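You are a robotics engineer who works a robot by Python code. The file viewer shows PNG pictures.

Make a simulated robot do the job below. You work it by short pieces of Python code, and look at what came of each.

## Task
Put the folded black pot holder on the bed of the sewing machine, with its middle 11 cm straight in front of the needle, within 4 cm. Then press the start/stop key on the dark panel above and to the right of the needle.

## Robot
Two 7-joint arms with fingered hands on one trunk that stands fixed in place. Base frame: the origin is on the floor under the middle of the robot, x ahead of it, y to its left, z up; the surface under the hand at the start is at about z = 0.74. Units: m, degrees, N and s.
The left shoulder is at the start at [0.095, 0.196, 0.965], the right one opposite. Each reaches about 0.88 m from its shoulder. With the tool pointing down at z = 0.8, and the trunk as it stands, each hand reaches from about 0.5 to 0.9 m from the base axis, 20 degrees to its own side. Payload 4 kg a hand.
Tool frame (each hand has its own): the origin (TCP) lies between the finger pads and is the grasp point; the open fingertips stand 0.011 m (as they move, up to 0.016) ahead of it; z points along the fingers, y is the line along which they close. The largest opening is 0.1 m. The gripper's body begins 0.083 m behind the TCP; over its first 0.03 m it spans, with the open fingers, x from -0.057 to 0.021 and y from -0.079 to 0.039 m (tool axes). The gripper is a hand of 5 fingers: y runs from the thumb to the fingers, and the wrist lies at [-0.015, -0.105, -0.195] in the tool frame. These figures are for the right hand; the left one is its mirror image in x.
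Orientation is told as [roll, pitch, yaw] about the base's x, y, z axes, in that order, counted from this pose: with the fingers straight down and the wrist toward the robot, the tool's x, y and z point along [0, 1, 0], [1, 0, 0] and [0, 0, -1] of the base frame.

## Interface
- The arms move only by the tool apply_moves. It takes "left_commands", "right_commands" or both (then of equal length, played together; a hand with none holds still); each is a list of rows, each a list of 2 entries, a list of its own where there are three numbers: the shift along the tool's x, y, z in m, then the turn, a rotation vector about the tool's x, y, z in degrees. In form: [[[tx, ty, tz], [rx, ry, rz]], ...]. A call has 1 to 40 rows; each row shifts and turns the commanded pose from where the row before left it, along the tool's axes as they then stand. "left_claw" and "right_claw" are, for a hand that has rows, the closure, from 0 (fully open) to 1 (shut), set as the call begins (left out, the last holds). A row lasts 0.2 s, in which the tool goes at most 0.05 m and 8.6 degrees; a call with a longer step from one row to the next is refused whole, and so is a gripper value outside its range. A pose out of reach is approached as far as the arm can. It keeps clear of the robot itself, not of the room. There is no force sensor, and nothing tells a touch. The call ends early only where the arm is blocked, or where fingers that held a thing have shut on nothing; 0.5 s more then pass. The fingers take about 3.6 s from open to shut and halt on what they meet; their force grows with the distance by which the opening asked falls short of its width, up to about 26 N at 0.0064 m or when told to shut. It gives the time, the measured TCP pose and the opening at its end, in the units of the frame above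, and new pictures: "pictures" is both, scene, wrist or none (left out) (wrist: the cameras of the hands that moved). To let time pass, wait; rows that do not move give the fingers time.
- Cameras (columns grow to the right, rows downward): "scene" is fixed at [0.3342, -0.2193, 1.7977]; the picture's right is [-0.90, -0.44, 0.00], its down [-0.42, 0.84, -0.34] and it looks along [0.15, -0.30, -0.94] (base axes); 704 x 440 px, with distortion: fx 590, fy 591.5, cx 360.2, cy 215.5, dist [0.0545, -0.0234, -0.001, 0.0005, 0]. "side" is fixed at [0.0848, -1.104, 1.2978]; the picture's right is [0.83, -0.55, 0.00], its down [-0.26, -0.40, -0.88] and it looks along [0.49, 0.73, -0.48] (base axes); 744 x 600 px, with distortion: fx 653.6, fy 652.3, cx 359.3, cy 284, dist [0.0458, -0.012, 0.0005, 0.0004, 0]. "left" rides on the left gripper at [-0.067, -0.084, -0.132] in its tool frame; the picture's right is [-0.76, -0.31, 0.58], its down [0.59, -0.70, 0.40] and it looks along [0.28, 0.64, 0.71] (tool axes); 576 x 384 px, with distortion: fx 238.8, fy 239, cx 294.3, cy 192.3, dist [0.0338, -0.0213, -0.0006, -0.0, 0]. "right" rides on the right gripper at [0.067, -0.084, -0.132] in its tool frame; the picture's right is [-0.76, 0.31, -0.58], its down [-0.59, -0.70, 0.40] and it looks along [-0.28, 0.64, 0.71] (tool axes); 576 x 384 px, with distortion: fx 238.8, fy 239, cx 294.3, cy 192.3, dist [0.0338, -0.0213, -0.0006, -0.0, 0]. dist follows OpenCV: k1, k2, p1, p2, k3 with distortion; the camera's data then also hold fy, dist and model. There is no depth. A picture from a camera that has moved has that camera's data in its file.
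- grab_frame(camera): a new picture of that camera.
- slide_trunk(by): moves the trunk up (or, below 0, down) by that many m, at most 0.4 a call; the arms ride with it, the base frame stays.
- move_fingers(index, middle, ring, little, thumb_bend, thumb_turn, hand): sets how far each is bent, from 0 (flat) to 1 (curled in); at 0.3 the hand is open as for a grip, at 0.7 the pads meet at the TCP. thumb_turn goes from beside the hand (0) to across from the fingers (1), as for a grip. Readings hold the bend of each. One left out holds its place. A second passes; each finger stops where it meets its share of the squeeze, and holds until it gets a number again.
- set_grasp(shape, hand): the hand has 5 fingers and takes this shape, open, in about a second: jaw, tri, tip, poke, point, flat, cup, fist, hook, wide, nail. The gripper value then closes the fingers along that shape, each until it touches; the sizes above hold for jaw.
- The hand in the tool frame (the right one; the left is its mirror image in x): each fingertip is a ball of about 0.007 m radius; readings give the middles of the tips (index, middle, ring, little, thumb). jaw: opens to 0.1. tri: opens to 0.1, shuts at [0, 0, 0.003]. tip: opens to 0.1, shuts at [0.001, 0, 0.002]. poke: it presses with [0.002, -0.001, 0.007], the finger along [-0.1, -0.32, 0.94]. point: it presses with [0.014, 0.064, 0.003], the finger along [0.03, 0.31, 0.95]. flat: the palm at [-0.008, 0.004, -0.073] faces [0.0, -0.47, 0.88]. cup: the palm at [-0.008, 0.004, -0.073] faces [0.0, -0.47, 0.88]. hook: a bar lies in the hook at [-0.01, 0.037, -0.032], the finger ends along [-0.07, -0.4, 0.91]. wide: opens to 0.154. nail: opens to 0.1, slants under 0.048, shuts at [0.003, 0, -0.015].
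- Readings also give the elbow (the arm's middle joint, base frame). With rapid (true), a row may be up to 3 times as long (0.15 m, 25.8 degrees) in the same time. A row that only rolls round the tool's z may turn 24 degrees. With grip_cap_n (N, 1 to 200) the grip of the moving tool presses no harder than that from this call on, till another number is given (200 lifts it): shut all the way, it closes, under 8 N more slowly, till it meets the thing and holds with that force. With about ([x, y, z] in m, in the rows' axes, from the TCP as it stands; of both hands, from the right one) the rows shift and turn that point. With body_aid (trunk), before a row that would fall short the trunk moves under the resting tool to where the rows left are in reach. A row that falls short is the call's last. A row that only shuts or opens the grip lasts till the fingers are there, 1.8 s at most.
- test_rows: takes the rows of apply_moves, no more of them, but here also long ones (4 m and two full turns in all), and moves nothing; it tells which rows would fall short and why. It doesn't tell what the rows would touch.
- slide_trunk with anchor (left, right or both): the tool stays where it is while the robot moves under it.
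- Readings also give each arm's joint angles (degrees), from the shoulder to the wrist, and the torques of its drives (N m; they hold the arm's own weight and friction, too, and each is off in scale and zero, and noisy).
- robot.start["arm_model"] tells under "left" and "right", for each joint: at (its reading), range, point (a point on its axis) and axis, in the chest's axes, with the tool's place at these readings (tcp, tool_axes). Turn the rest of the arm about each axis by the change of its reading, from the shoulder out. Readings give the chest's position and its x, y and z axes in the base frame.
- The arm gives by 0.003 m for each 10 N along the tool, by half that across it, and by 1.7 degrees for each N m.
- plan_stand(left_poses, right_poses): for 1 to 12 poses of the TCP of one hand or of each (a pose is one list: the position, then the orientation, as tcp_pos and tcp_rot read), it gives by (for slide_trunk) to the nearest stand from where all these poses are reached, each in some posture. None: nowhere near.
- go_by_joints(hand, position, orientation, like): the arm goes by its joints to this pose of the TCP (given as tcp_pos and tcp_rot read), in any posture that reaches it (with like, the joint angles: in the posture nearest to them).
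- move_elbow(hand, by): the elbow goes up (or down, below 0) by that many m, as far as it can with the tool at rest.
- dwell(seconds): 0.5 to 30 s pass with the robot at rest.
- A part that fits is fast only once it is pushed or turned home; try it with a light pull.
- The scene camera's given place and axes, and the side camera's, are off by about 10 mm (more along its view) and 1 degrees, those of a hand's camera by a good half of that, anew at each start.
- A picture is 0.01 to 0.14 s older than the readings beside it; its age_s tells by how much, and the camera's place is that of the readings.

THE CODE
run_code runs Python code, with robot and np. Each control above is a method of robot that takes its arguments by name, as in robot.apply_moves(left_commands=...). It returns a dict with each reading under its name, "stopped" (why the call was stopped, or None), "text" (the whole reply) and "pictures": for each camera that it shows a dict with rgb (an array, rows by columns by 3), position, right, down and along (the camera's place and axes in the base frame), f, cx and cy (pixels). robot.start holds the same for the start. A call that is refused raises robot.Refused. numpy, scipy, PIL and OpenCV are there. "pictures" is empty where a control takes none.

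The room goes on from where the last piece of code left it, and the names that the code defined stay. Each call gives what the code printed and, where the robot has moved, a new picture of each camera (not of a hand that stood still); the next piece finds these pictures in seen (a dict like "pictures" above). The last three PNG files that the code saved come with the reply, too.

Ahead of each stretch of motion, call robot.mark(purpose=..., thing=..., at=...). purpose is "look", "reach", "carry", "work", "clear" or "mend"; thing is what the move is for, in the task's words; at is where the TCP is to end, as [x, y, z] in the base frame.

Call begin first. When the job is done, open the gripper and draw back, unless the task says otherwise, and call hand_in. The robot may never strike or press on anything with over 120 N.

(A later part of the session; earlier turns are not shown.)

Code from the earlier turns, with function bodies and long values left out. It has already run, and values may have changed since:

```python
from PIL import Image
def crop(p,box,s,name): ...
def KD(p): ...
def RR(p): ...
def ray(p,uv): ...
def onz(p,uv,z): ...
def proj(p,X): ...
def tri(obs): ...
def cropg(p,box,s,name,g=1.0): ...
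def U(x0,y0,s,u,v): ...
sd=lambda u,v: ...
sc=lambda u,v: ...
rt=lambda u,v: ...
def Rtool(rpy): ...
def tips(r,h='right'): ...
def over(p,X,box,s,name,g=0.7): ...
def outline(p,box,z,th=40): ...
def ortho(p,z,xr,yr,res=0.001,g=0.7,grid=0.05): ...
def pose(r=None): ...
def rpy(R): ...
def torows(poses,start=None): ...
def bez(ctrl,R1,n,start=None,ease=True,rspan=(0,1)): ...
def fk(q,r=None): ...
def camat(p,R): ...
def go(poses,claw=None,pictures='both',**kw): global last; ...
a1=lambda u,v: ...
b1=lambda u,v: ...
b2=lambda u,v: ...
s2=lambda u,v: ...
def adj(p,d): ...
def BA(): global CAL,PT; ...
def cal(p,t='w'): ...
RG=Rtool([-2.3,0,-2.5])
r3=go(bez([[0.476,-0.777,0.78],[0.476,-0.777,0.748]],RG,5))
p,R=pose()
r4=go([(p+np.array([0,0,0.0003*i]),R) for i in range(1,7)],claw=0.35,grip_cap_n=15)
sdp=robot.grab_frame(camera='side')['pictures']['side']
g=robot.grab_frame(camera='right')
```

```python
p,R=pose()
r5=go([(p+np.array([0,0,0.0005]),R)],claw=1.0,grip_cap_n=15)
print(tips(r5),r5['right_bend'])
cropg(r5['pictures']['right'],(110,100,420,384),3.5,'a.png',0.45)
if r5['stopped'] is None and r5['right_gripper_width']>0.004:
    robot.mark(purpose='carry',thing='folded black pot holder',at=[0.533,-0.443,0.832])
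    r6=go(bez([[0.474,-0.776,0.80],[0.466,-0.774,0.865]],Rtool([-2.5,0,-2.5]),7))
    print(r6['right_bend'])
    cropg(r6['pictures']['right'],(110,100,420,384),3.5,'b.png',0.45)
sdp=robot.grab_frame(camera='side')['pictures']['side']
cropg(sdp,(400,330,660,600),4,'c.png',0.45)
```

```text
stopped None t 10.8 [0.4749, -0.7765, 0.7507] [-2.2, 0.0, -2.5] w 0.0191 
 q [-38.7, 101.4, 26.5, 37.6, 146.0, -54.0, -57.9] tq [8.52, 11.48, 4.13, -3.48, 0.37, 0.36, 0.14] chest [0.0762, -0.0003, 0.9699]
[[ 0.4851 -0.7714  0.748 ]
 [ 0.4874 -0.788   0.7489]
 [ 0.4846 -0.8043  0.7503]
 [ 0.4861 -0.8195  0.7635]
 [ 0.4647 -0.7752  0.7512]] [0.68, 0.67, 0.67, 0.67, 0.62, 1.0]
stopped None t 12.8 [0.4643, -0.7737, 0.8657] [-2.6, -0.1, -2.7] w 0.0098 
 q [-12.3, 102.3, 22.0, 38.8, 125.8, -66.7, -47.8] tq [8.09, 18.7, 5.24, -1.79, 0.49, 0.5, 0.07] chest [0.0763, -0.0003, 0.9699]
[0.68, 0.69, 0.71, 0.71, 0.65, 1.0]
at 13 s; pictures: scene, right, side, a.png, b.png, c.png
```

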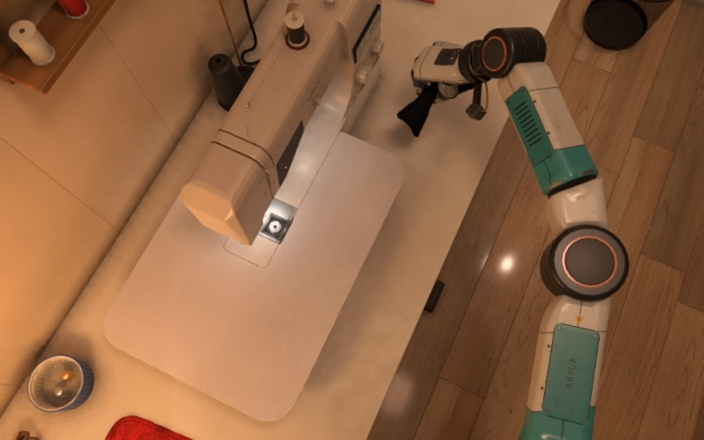

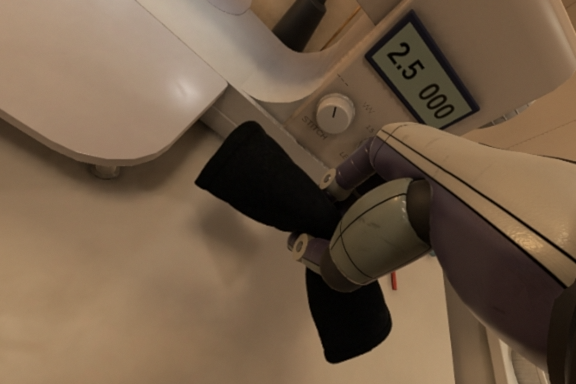

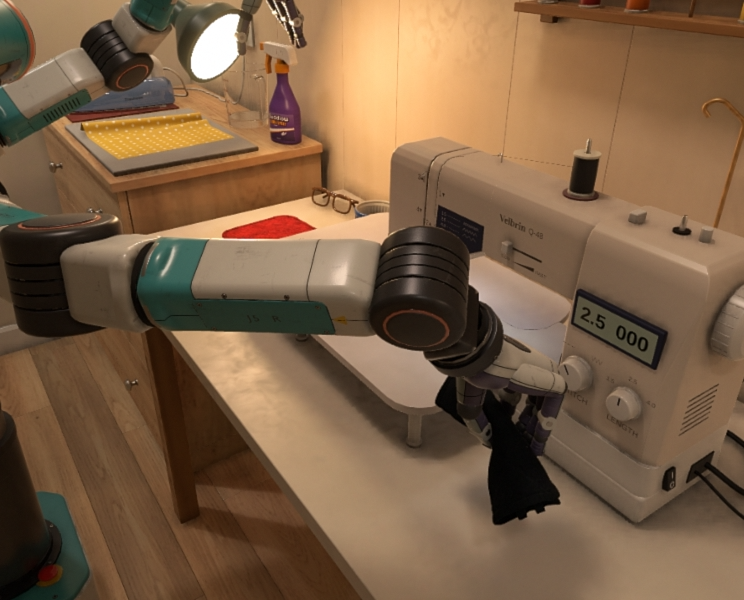

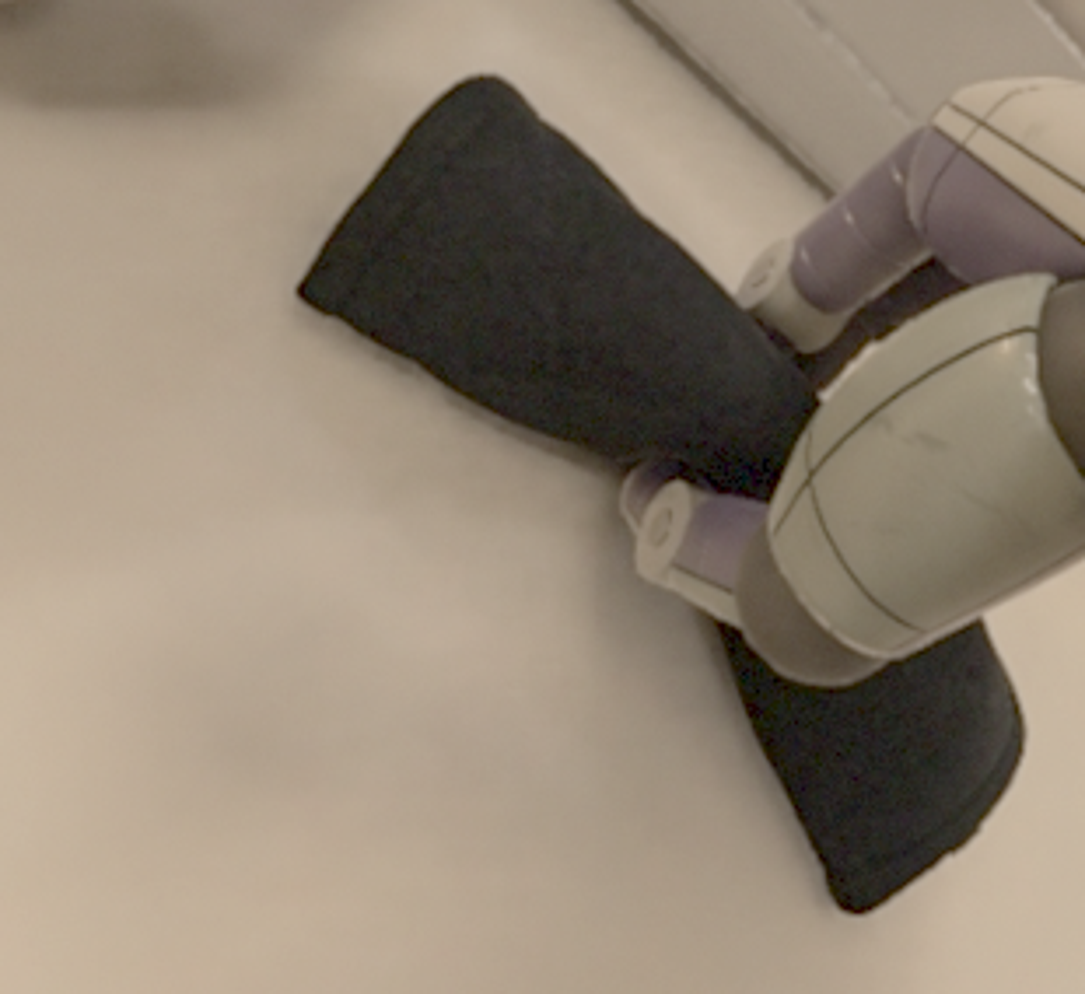

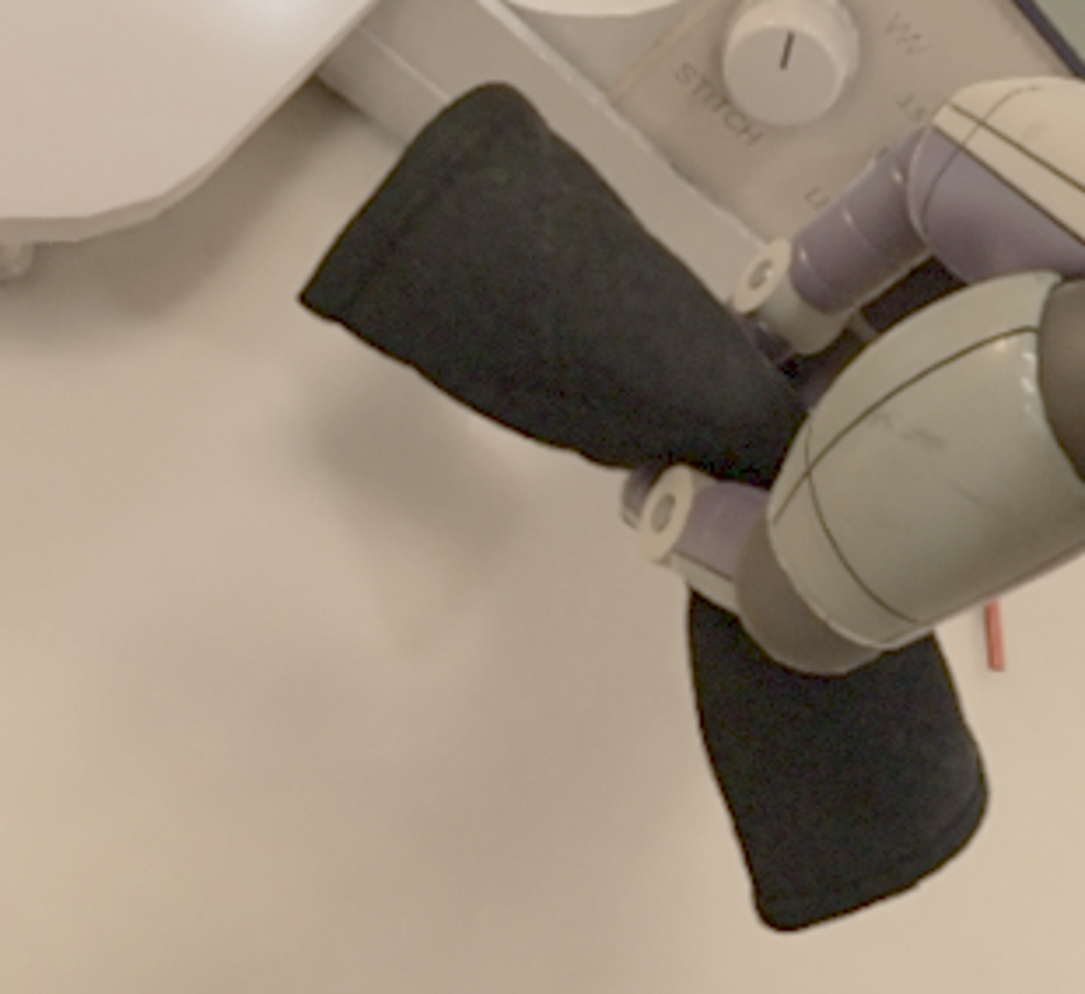

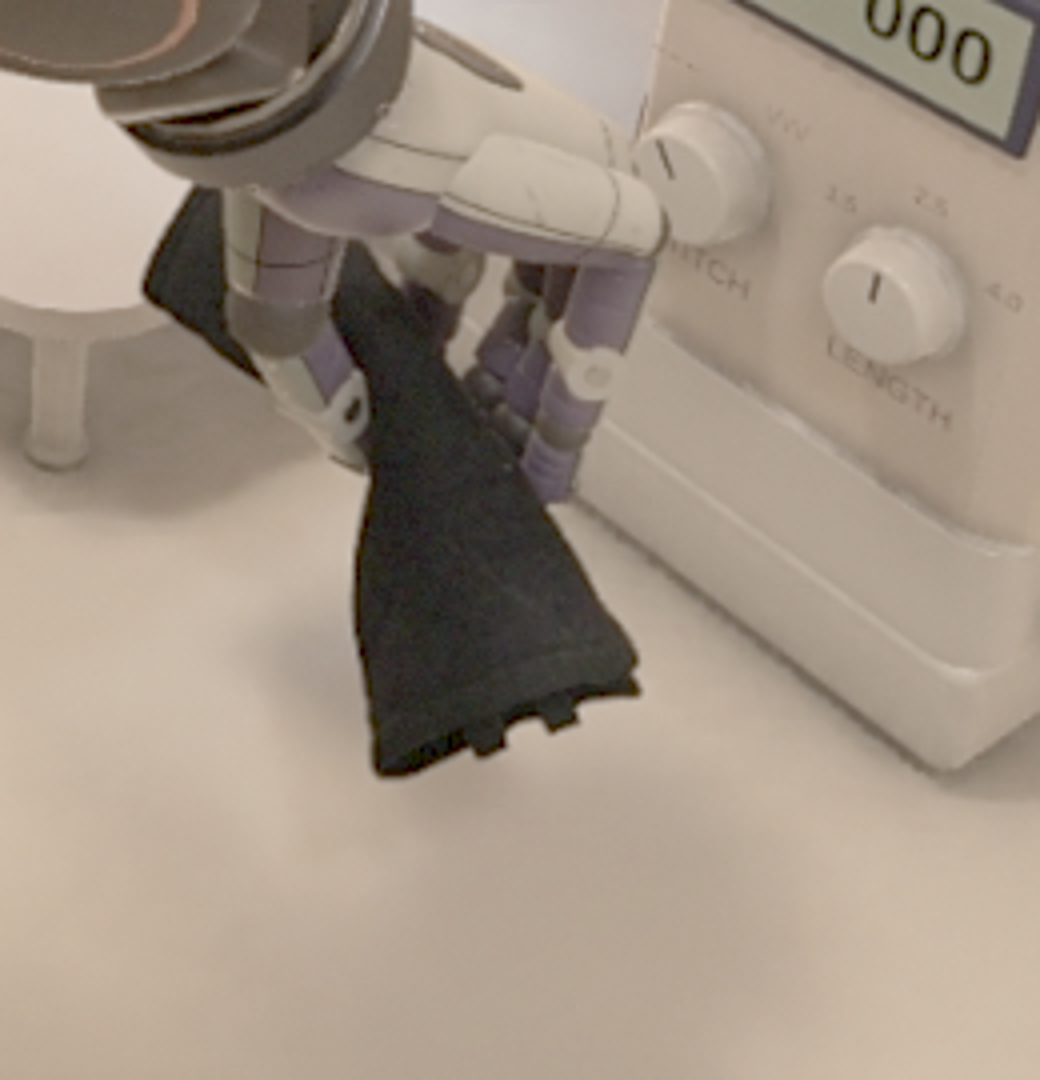

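```python
o,d=ray(CV['side'],sd(371,590))
for y in(-0.444,-0.448,-0.452): print(o+d*(y-o[1])/d[1])
print(tri([(CV['side'],sd(370,645)),(CV['right'],rt(432,468)),(CV['r1'],a1(362,422))]))
print('corner',tri([(cal(r6['pictures']['right']),U(110,100,3.5,298,297)),(CV['side'],U(400,330,4,144,293))]))
print('corner',tri([(cal(r6['pictures']['right']),U(110,100,3.5,770,928)),(CV['side'],U(400,330,4,380,775))]))
N=np.array([[0.649,-0.4485,z] for z in (0.82,0.83,0.84,0.85)])
over(CV['r1'],N,(160,30,230,100),12,'a.png'); over(CV['right'],N,(245,140,305,200),12,'b.png')
path=bez([[0.48,-0.66,0.90],[0.53,-0.443,0.91],[0.535,-0.443,0.87],[0.535,-0.443,0.833]],Rtool([0,0,0]),14)
print(np.array([q for q,_ in path]));print(robot.test_rows(right_commands=torows(path))['text'])
```

```text
[ 0.6557 -0.444   0.8338]
[ 0.6522 -0.448   0.8367]
[ 0.6487 -0.452   0.8395]
(array([ 0.6522, -0.4487,  0.8218]), [array([-0. , -0.2]), array([-0.2, -0. ]), array([0.3, 0.3])])
corner (array([ 0.4512, -0.6966,  0.8585]), [array([ 1.2, -0.9]), array([-0.7,  0.4])])
corner (array([ 0.4002, -0.8371,  0.846 ]), [array([ 0.8, -1. ]), array([-0.8,  0.5])])
[[ 0.4662 -0.7605  0.8694]
 [ 0.4692 -0.7415  0.874 ]
 [ 0.4733 -0.7178  0.8789]
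 [ 0.4784 -0.6901  0.8835]
 [ 0.4843 -0.6595  0.8875]
 [ 0.4909 -0.6269  0.8906]
 [ 0.498  -0.5933  0.8924]
 [ 0.5053 -0.5598  0.8927]
 [ 0.5128 -0.5273  0.8909]
 [ 0.52   -0.497   0.8865]
 [ 0.5267 -0.4706  0.8784]
 [ 0.5321 -0.4512  0.8646]
 [ 0.5346 -0.4437  0.8468]
 [ 0.535  -0.443   0.833 ]]
every row is in reach
right fingertips at the last pose, as now bent (base frame): [[0.546, -0.436, 0.829], [0.545, -0.454, 0.829], [0.54, -0.47, 0.832], [0.542, -0.486, 0.844], [0.527, -0.442, 0.832]]
at 13 s; pictures: scene, side, a.png, b.png
```

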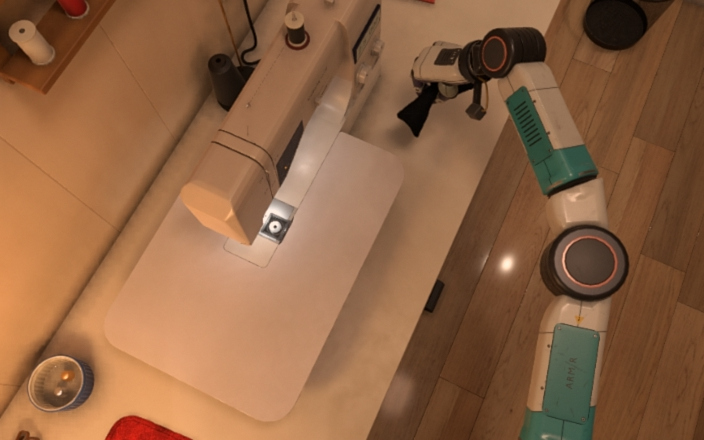

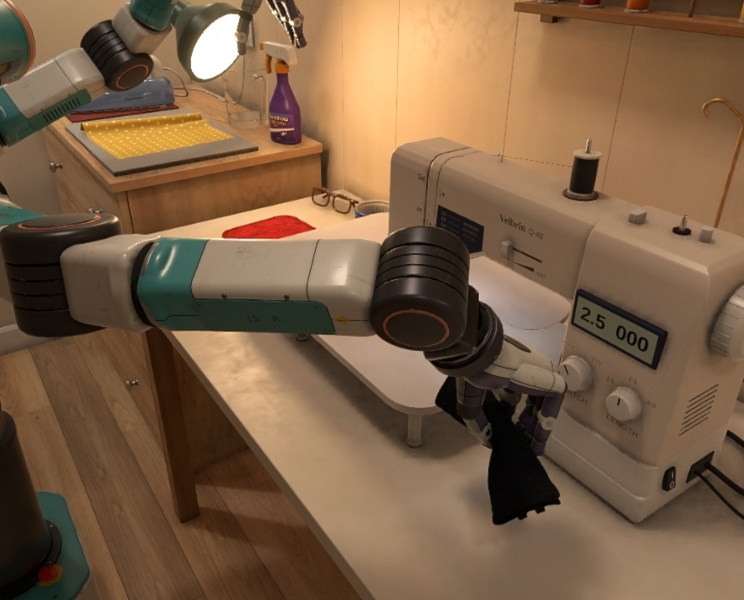

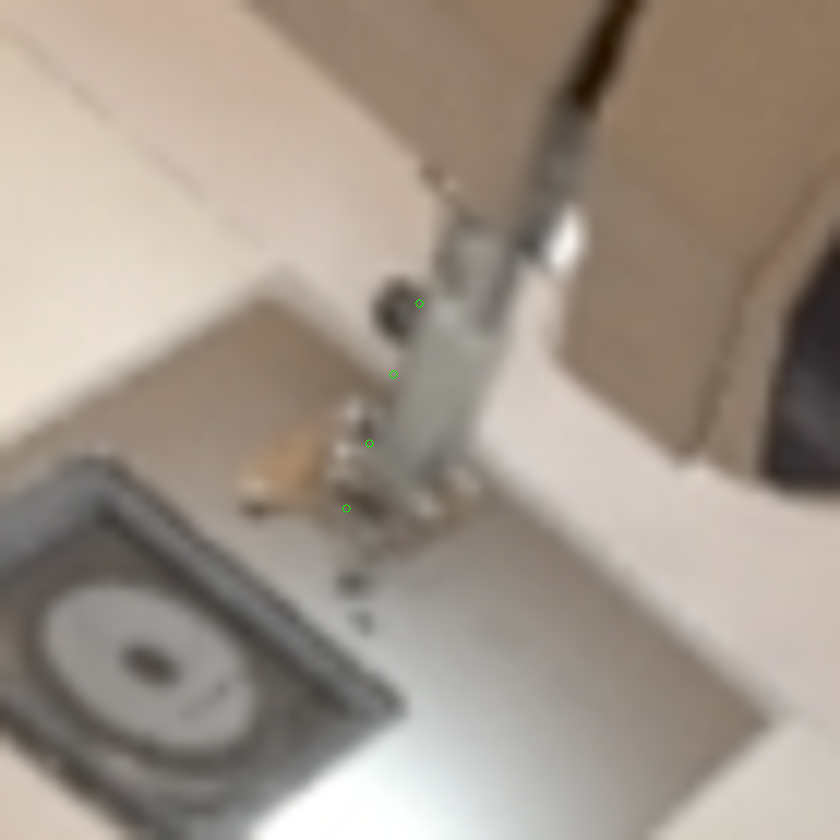

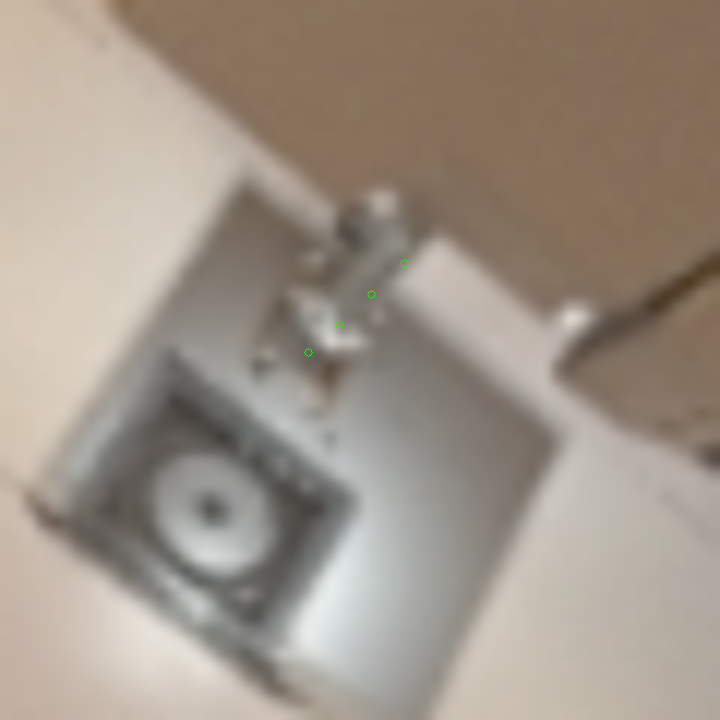

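```python
robot.mark(purpose='carry',thing='folded black pot holder',at=[0.541,-0.443,0.834])
path=bez([[0.48,-0.66,0.895],[0.535,-0.443,0.905],[0.541,-0.443,0.88],[0.541,-0.443,0.834]],Rtool([0,0,8]),15,rspan=(0,0.85))
r7=go(path)
cropg(r7['pictures']['right'],(0,0,576,384),2,'b.png',0.55)
sdp=robot.grab_frame(camera='side')['pictures']['side']
cropg(sdp,(250,150,520,400),4,'c.png',0.55)
```

```text
stopped None t 16.2 [0.5413, -0.4407, 0.8329] [0.2, 0.0, 8.2] w 0.0098 
 q [9.4, 95.9, 11.2, 106.4, 90.9, -57.5, 10.9] tq [9.42, 14.48, 8.05, -1.24, -0.2, 0.72, 0.06] chest [0.0778, -0.0004, 0.9687]
at 16 s; pictures: scene, right, side, b.png, c.png
```

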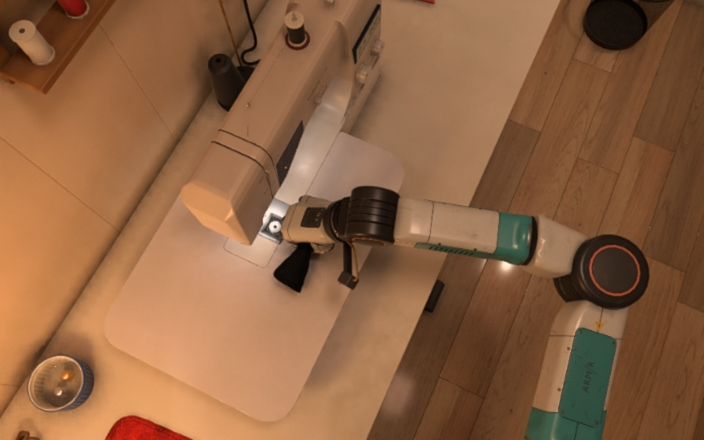

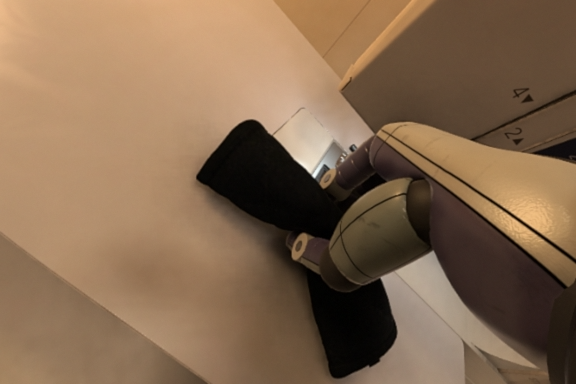

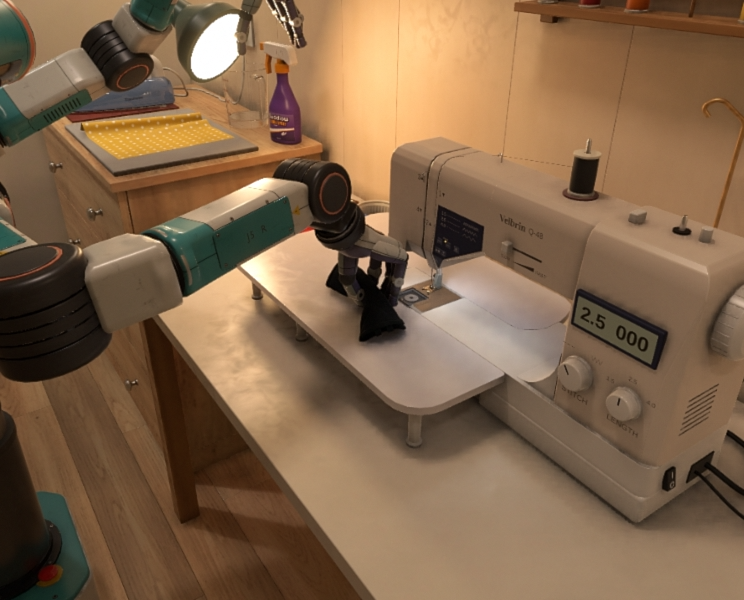

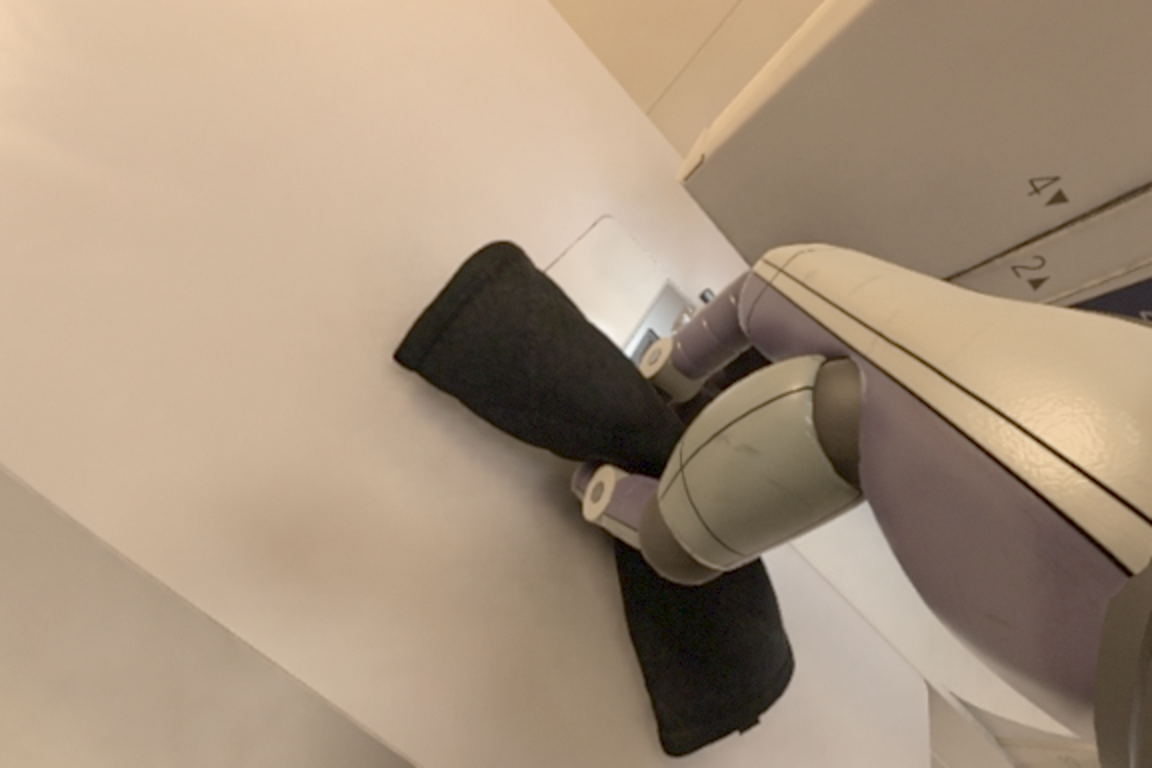

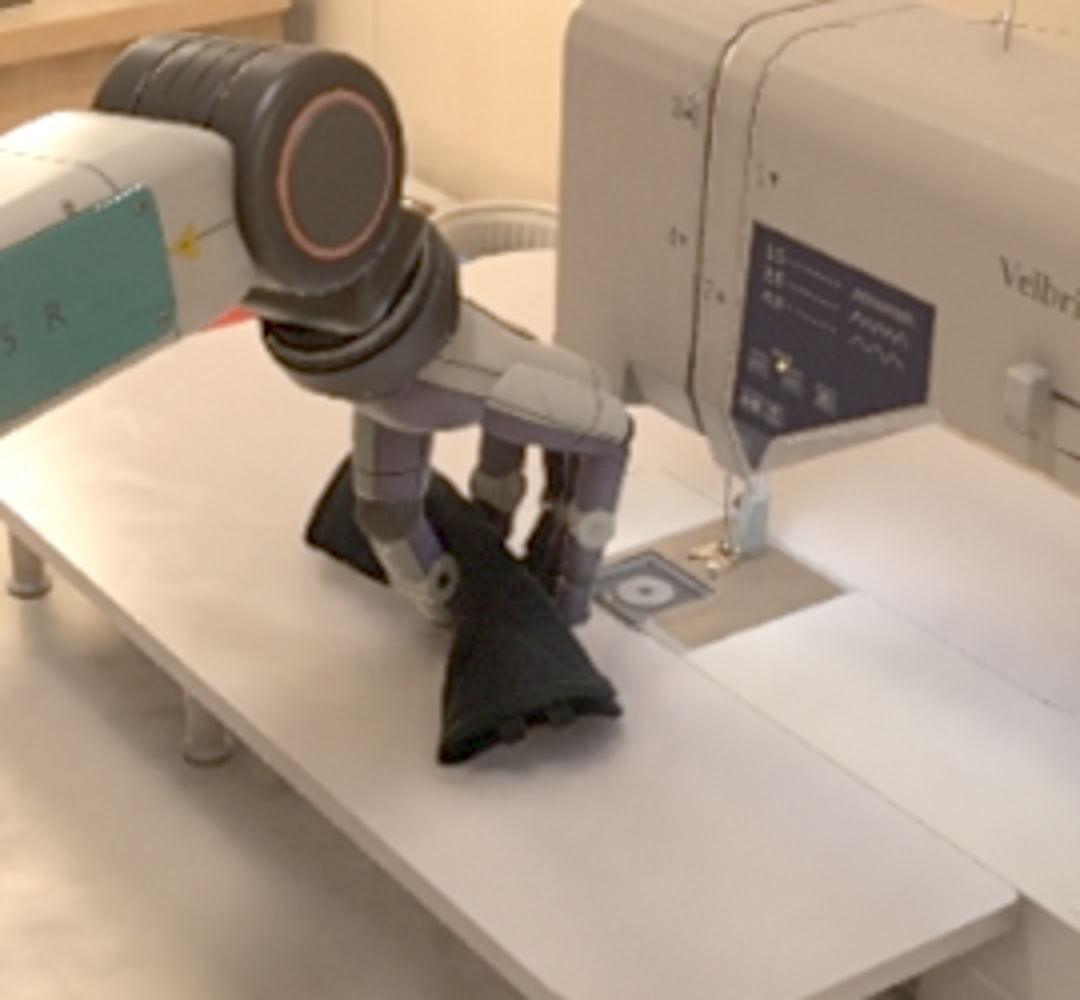

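```python
robot.mark(purpose='clear',thing='folded black pot holder',at=[0.539,-0.441,0.835])
p,R=pose()
r8=go([(p+np.array([-0.002,0,0.002])*i/10,R) for i in range(1,11)],claw=0.0)
print(tips(r8),r8['right_bend'])
cropg(r8['pictures']['right'],(0,0,576,384),2,'b.png',0.55)
sdp=robot.grab_frame(camera='side')['pictures']['side']
cropg(sdp,(250,150,520,400),4,'c.png',0.55)
```

```text
stopped None t 20.0 [0.5403, -0.4414, 0.8338] [0.2, -0.1, 8.3] w 0.0977 
 q [10.8, 94.5, 11.0, 106.2, 90.2, -59.0, 10.3] tq [8.28, 15.12, 8.14, -1.0, -0.04, 0.91, 0.17] chest [0.078, -0.0001, 0.9688]
[[ 0.5953 -0.4278  0.8339]
 [ 0.5984 -0.444   0.8309]
 [ 0.6004 -0.4606  0.834 ]
 [ 0.5989 -0.4767  0.8536]
 [ 0.4824 -0.4488  0.8324]] [0.3, 0.3, 0.3, 0.31, 0.32, 0.98]
at 20 s; pictures: scene, right, side, b.png, c.png
```

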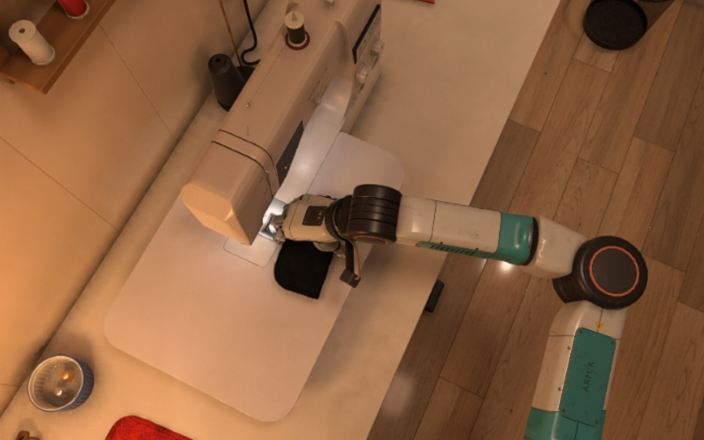

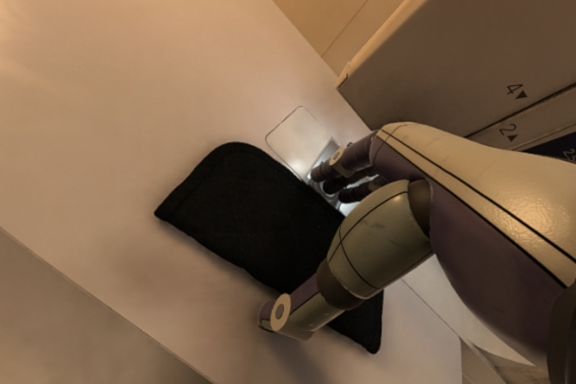

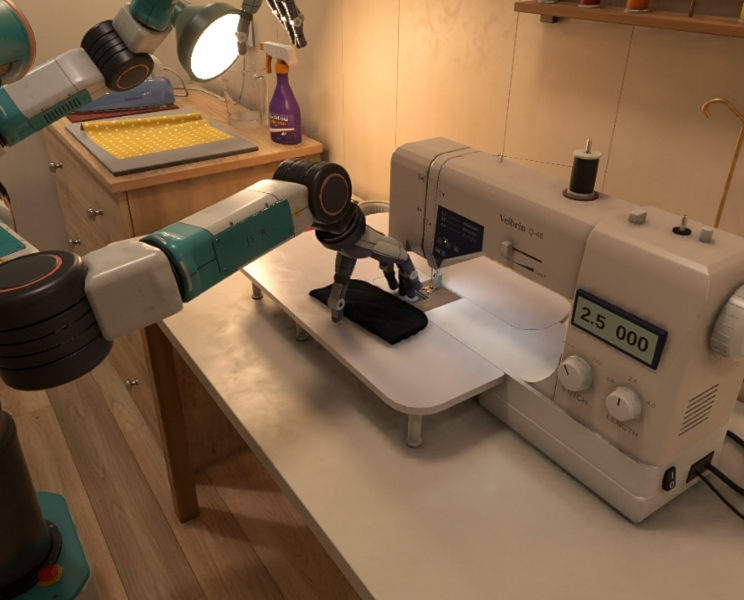

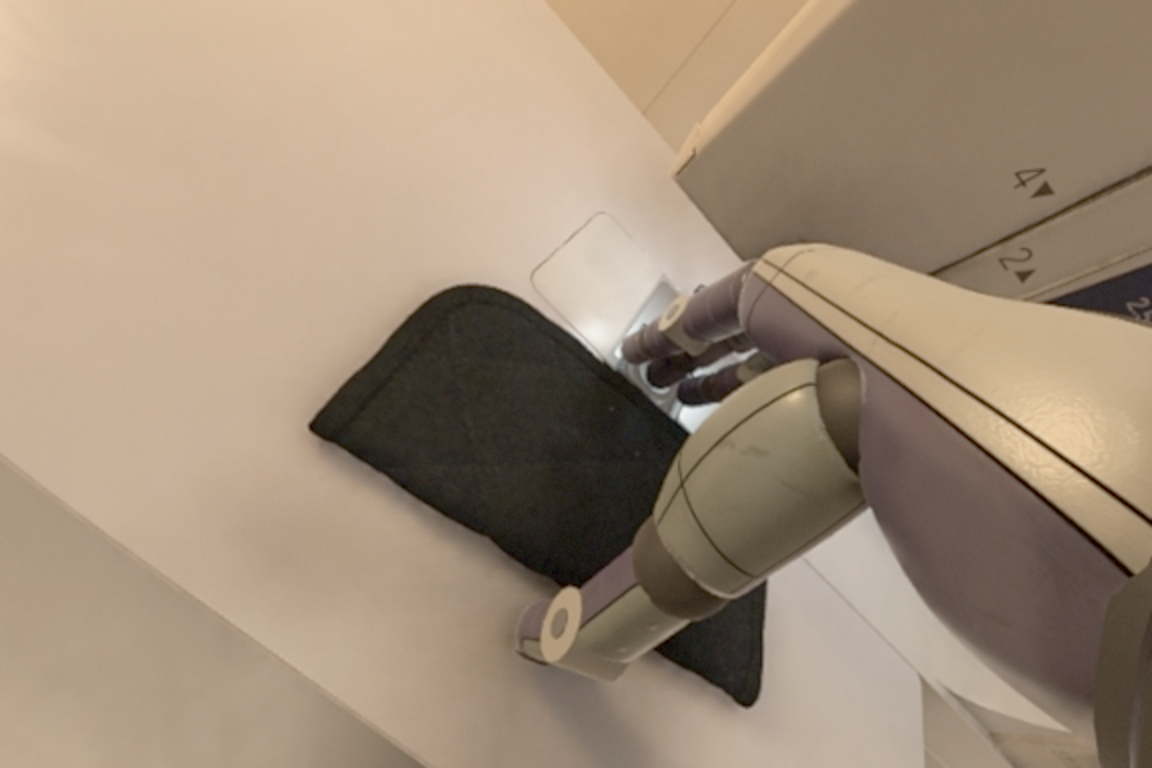

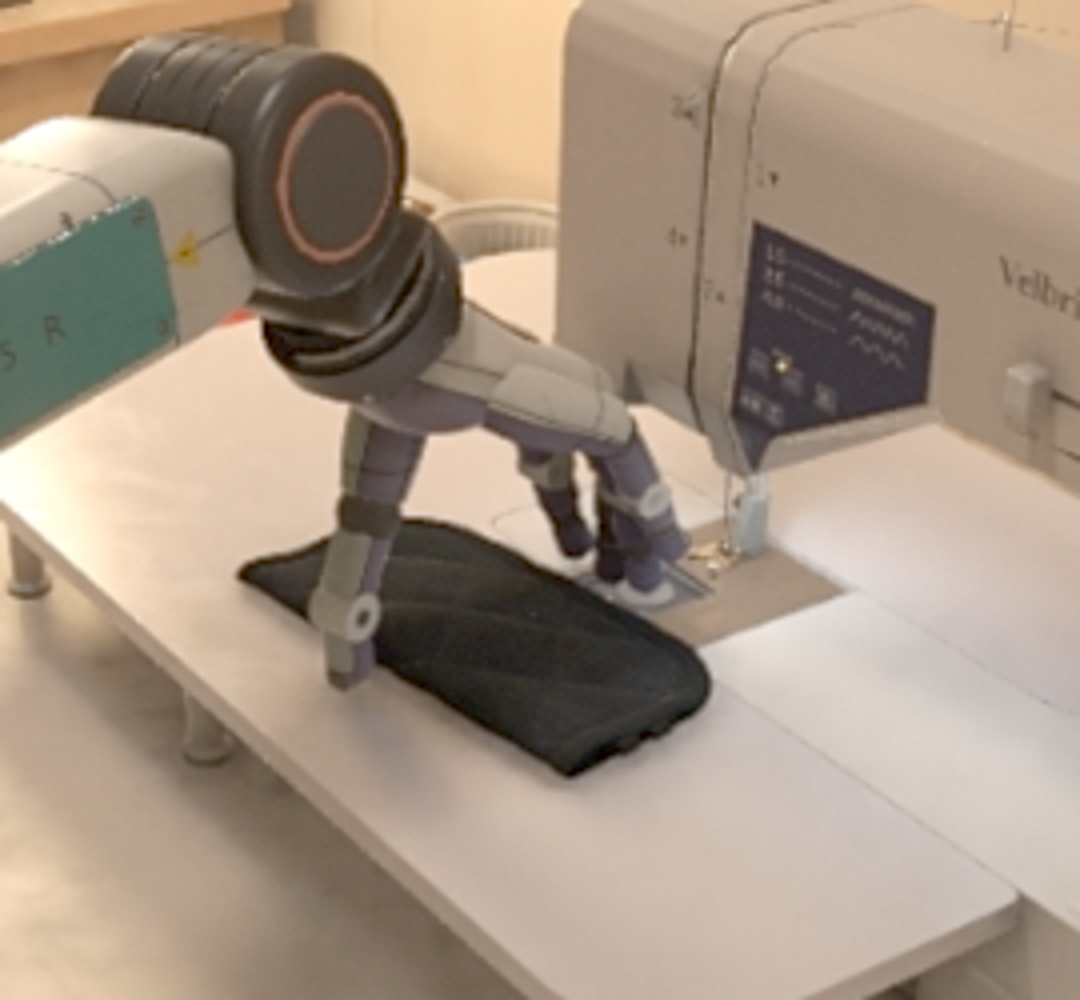

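```python
c8=cal(r8['pictures']['right']); sd8=cal(sdp,'side')
ims=[ortho(c,0.825,(0.44,0.70),(-0.58,-0.32),0.0005,0.55,0.02) for c in (c8,sd8)]
Image.fromarray(np.hstack(ims)).save('a.png')
cropg(r8['pictures']['right'],(480,60,576,170),9,'b.png',0.55)
cropg(r7['pictures']['right'],(480,60,576,170),9,'c.png',0.55)
RP=Rtool([0,-58,0]); print(RP, RP@np.array([0.03,0.31,0.95]))
TIP=np.array([0.014,0.064,0.003]); KEY=np.array([0.6125,-0.503,0.9155])
pA=bez([[0.540,-0.4414,0.862],[0.525,-0.455,0.885],[0.515,-0.475,0.89]],Rtool([0,-25,3]),7,rspan=(0.25,1))
for q,Q in pA: print(q,rpy(Q).round(),(q+np.array(r8['right_fingertips'])@Q.T)[[1,3,4]].round(3).tolist())
print(robot.test_rows(right_commands=torows(pA+[(KEY-[0.03,0,0]-RP@TIP,RP),(KEY+[0.005,0,0]-RP@TIP,RP)]))['text'])
```

```text
[[ 0.      0.5299  0.848 ]
 [ 1.      0.      0.    ]
 [ 0.      0.848  -0.5299]] [ 0.9699  0.03   -0.2405]
[ 0.5399 -0.4417  0.8406] [ 0. -0.  8.] [[0.598, -0.444, 0.838], [0.599, -0.477, 0.86], [0.482, -0.449, 0.839]]
[ 0.5383 -0.4432  0.8511] [ 0. -0.  8.] [[0.596, -0.446, 0.848], [0.597, -0.478, 0.871], [0.48, -0.451, 0.85]]
[ 0.5346 -0.447   0.8632] [-0. -5.  7.] [[0.593, -0.451, 0.866], [0.59, -0.484, 0.888], [0.477, -0.453, 0.856]]
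[ 0.5292 -0.4532  0.8744] [ -0. -11.   6.] [[0.587, -0.458, 0.883], [0.581, -0.491, 0.905], [0.472, -0.458, 0.862]]
[ 0.5232 -0.4612  0.883 ] [ -0. -17.   5.] [[0.579, -0.468, 0.897], [0.571, -0.501, 0.918], [0.468, -0.465, 0.864]]
[ 0.5181 -0.4693  0.888 ] [ -0. -22.   4.] [[0.573, -0.477, 0.907], [0.562, -0.51, 0.926], [0.464, -0.472, 0.865]]
[ 0.515 -0.475  0.89 ] [ -0. -25.   3.] [[0.569, -0.483, 0.911], [0.557, -0.516, 0.93], [0.463, -0.477, 0.864]]
every row is in reach
right fingertips at the last pose, as now bent (base frame): [[0.61, -0.513, 0.911], [0.613, -0.53, 0.911], [0.61, -0.546, 0.912], [0.591, -0.562, 0.92], [0.551, -0.519, 0.814]]
at 20 s; pictures: scene, side, a.png, b.png, c.png
```

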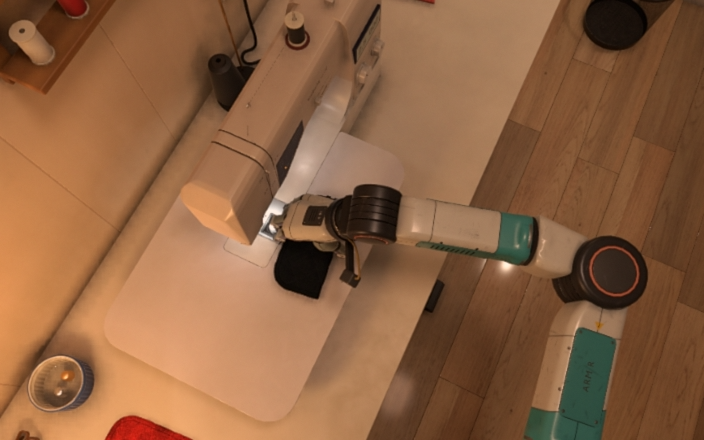

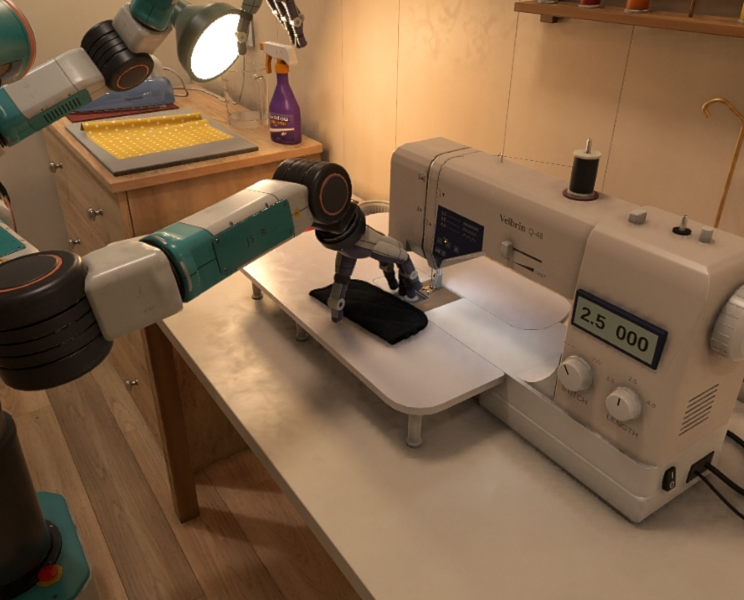

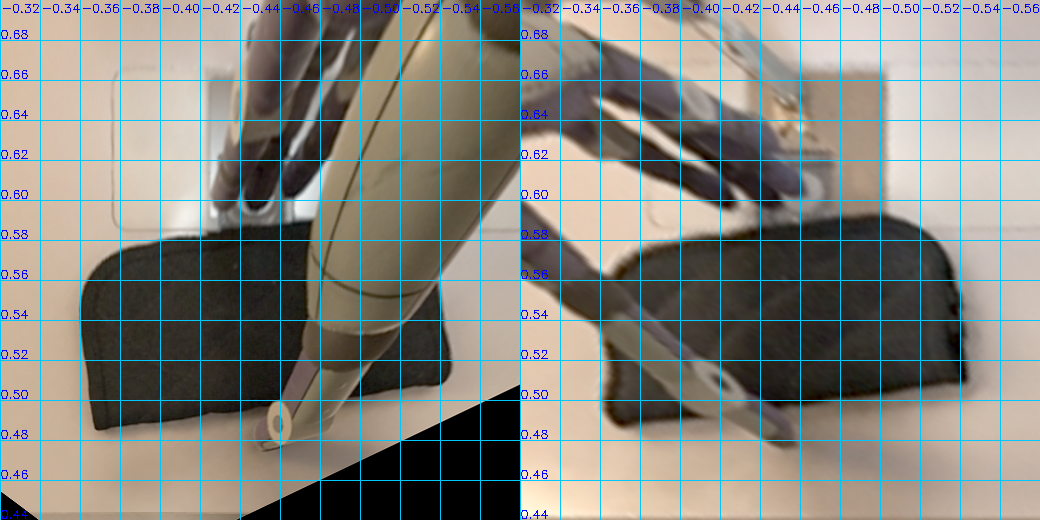

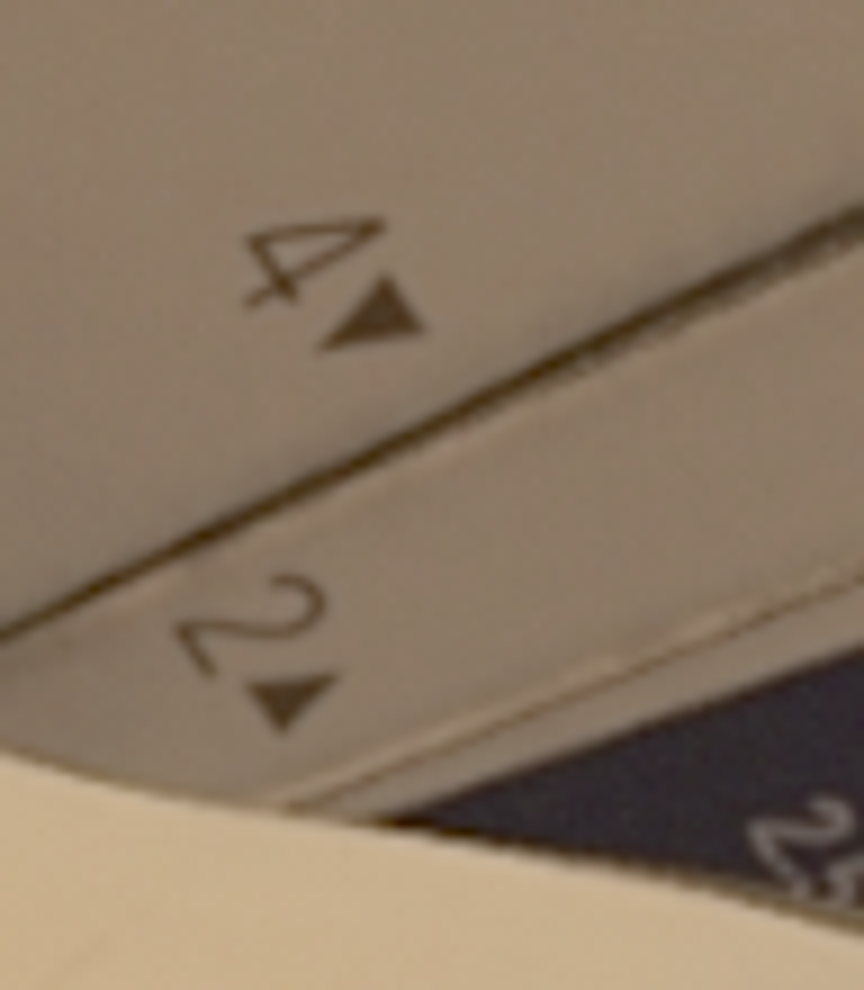

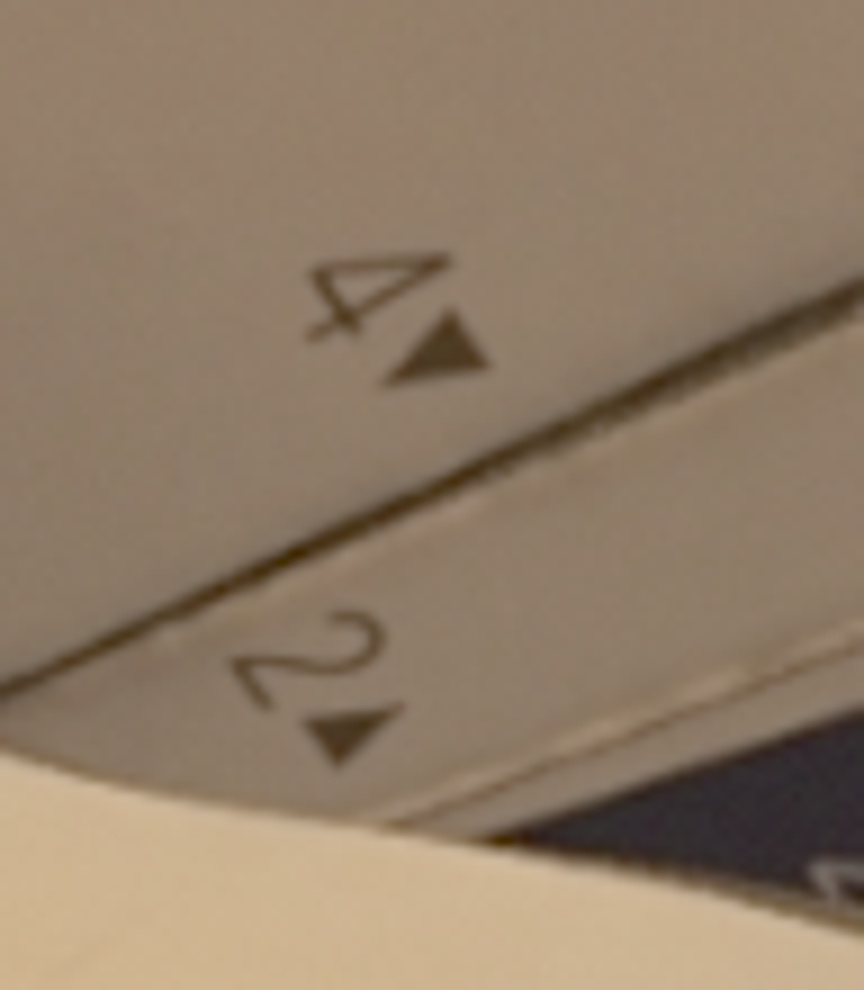

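```python
robot.mark(purpose='clear',thing='folded black pot holder',at=[0.515,-0.475,0.89])
r9=go(pA)
robot.mark(purpose='reach',thing='start/stop key',at=(KEY-[0.025,0,0]-RP@TIP).round(4).tolist())
last=r10=robot.set_grasp(shape='point',hand='right'); print(r10['text'])
w10=robot.grab_frame(camera='right')['pictures']['right']
over(cal(w10),np.vstack([tips(r10),KEY]),(250,60,576,300),3.5,'a.png',0.6)
```

```text
stopped None t 22.6 [0.5146, -0.4772, 0.8909] [-0.2, -24.8, 2.8] w 0.0977 
 q [12.0, 58.5, 42.7, 118.1, 68.3, -74.7, 3.1] tq [6.48, 14.03, 5.17, 2.06, -0.13, 1.15, 0.17] chest [0.0779, -0.0002, 0.9685]
clock: 24.2
left_tcp_pos: [0.6229, -0.0247, 1.1152]
left_tcp_rot: [0.0, 0.1, 0.1]
left_gripper_width: 0.0999
left_shape: jaw
left_bend: [0.3, 0.3, 0.3, 0.3, 0.3, 0.98]
left_fingertips: [[-0.0062, 0.0548, -0.0001], [0.0111, 0.057, 0.0035], [0.0289, 0.0581, 0.0003], [0.0434, 0.0528, -0.0212], [-0.0003, -0.0581, 0.0026]]
left_joint angles: [122.1, 3.0, -48.8, 66.8, 52.8, -115.3, 47.8]
left_joint torques: [20.66, 2.12, 5.48, -0.39, -0.34, 0.21, -0.02]
left_elbow: [0.4147, 0.1928, 1.086]
right_tcp_pos: [0.5136, -0.4741, 0.8921]
right_tcp_rot: [-0.3, -24.8, 3.0]
right_gripper_width: 0.0
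right_shape: point
right_bend: [0.25, 0.97, 0.96, 0.94, 0.94, 0.6]
right_fingertips: [[0.0132, 0.0628, -0.0035], [-0.0092, -0.019, -0.0413], [-0.0238, -0.02, -0.0426], [-0.0356, -0.0173, -0.0448], [0.0177, 0.0317, -0.0247]]
right_joint angles: [12.0, 58.4, 42.7, 118.1, 68.3, -74.7, 3.1]
right_joint torques: [6.62, 14.09, 5.46, 1.83, -0.12, 1.05, 0.13]
right_elbow: [0.1107, -0.498, 0.8019]
trunk travel left (down, up): [-0.166, 0.58]
chest position: [0.0761, 0.0003, 0.9686]
chest axes: [[0.9674, 0.0017, -0.2533], [-0.0017, 1.0, 0.0], [0.2533, 0.0004, 0.9674]]
at 24 s; pictures: scene, right, side, a.png
```

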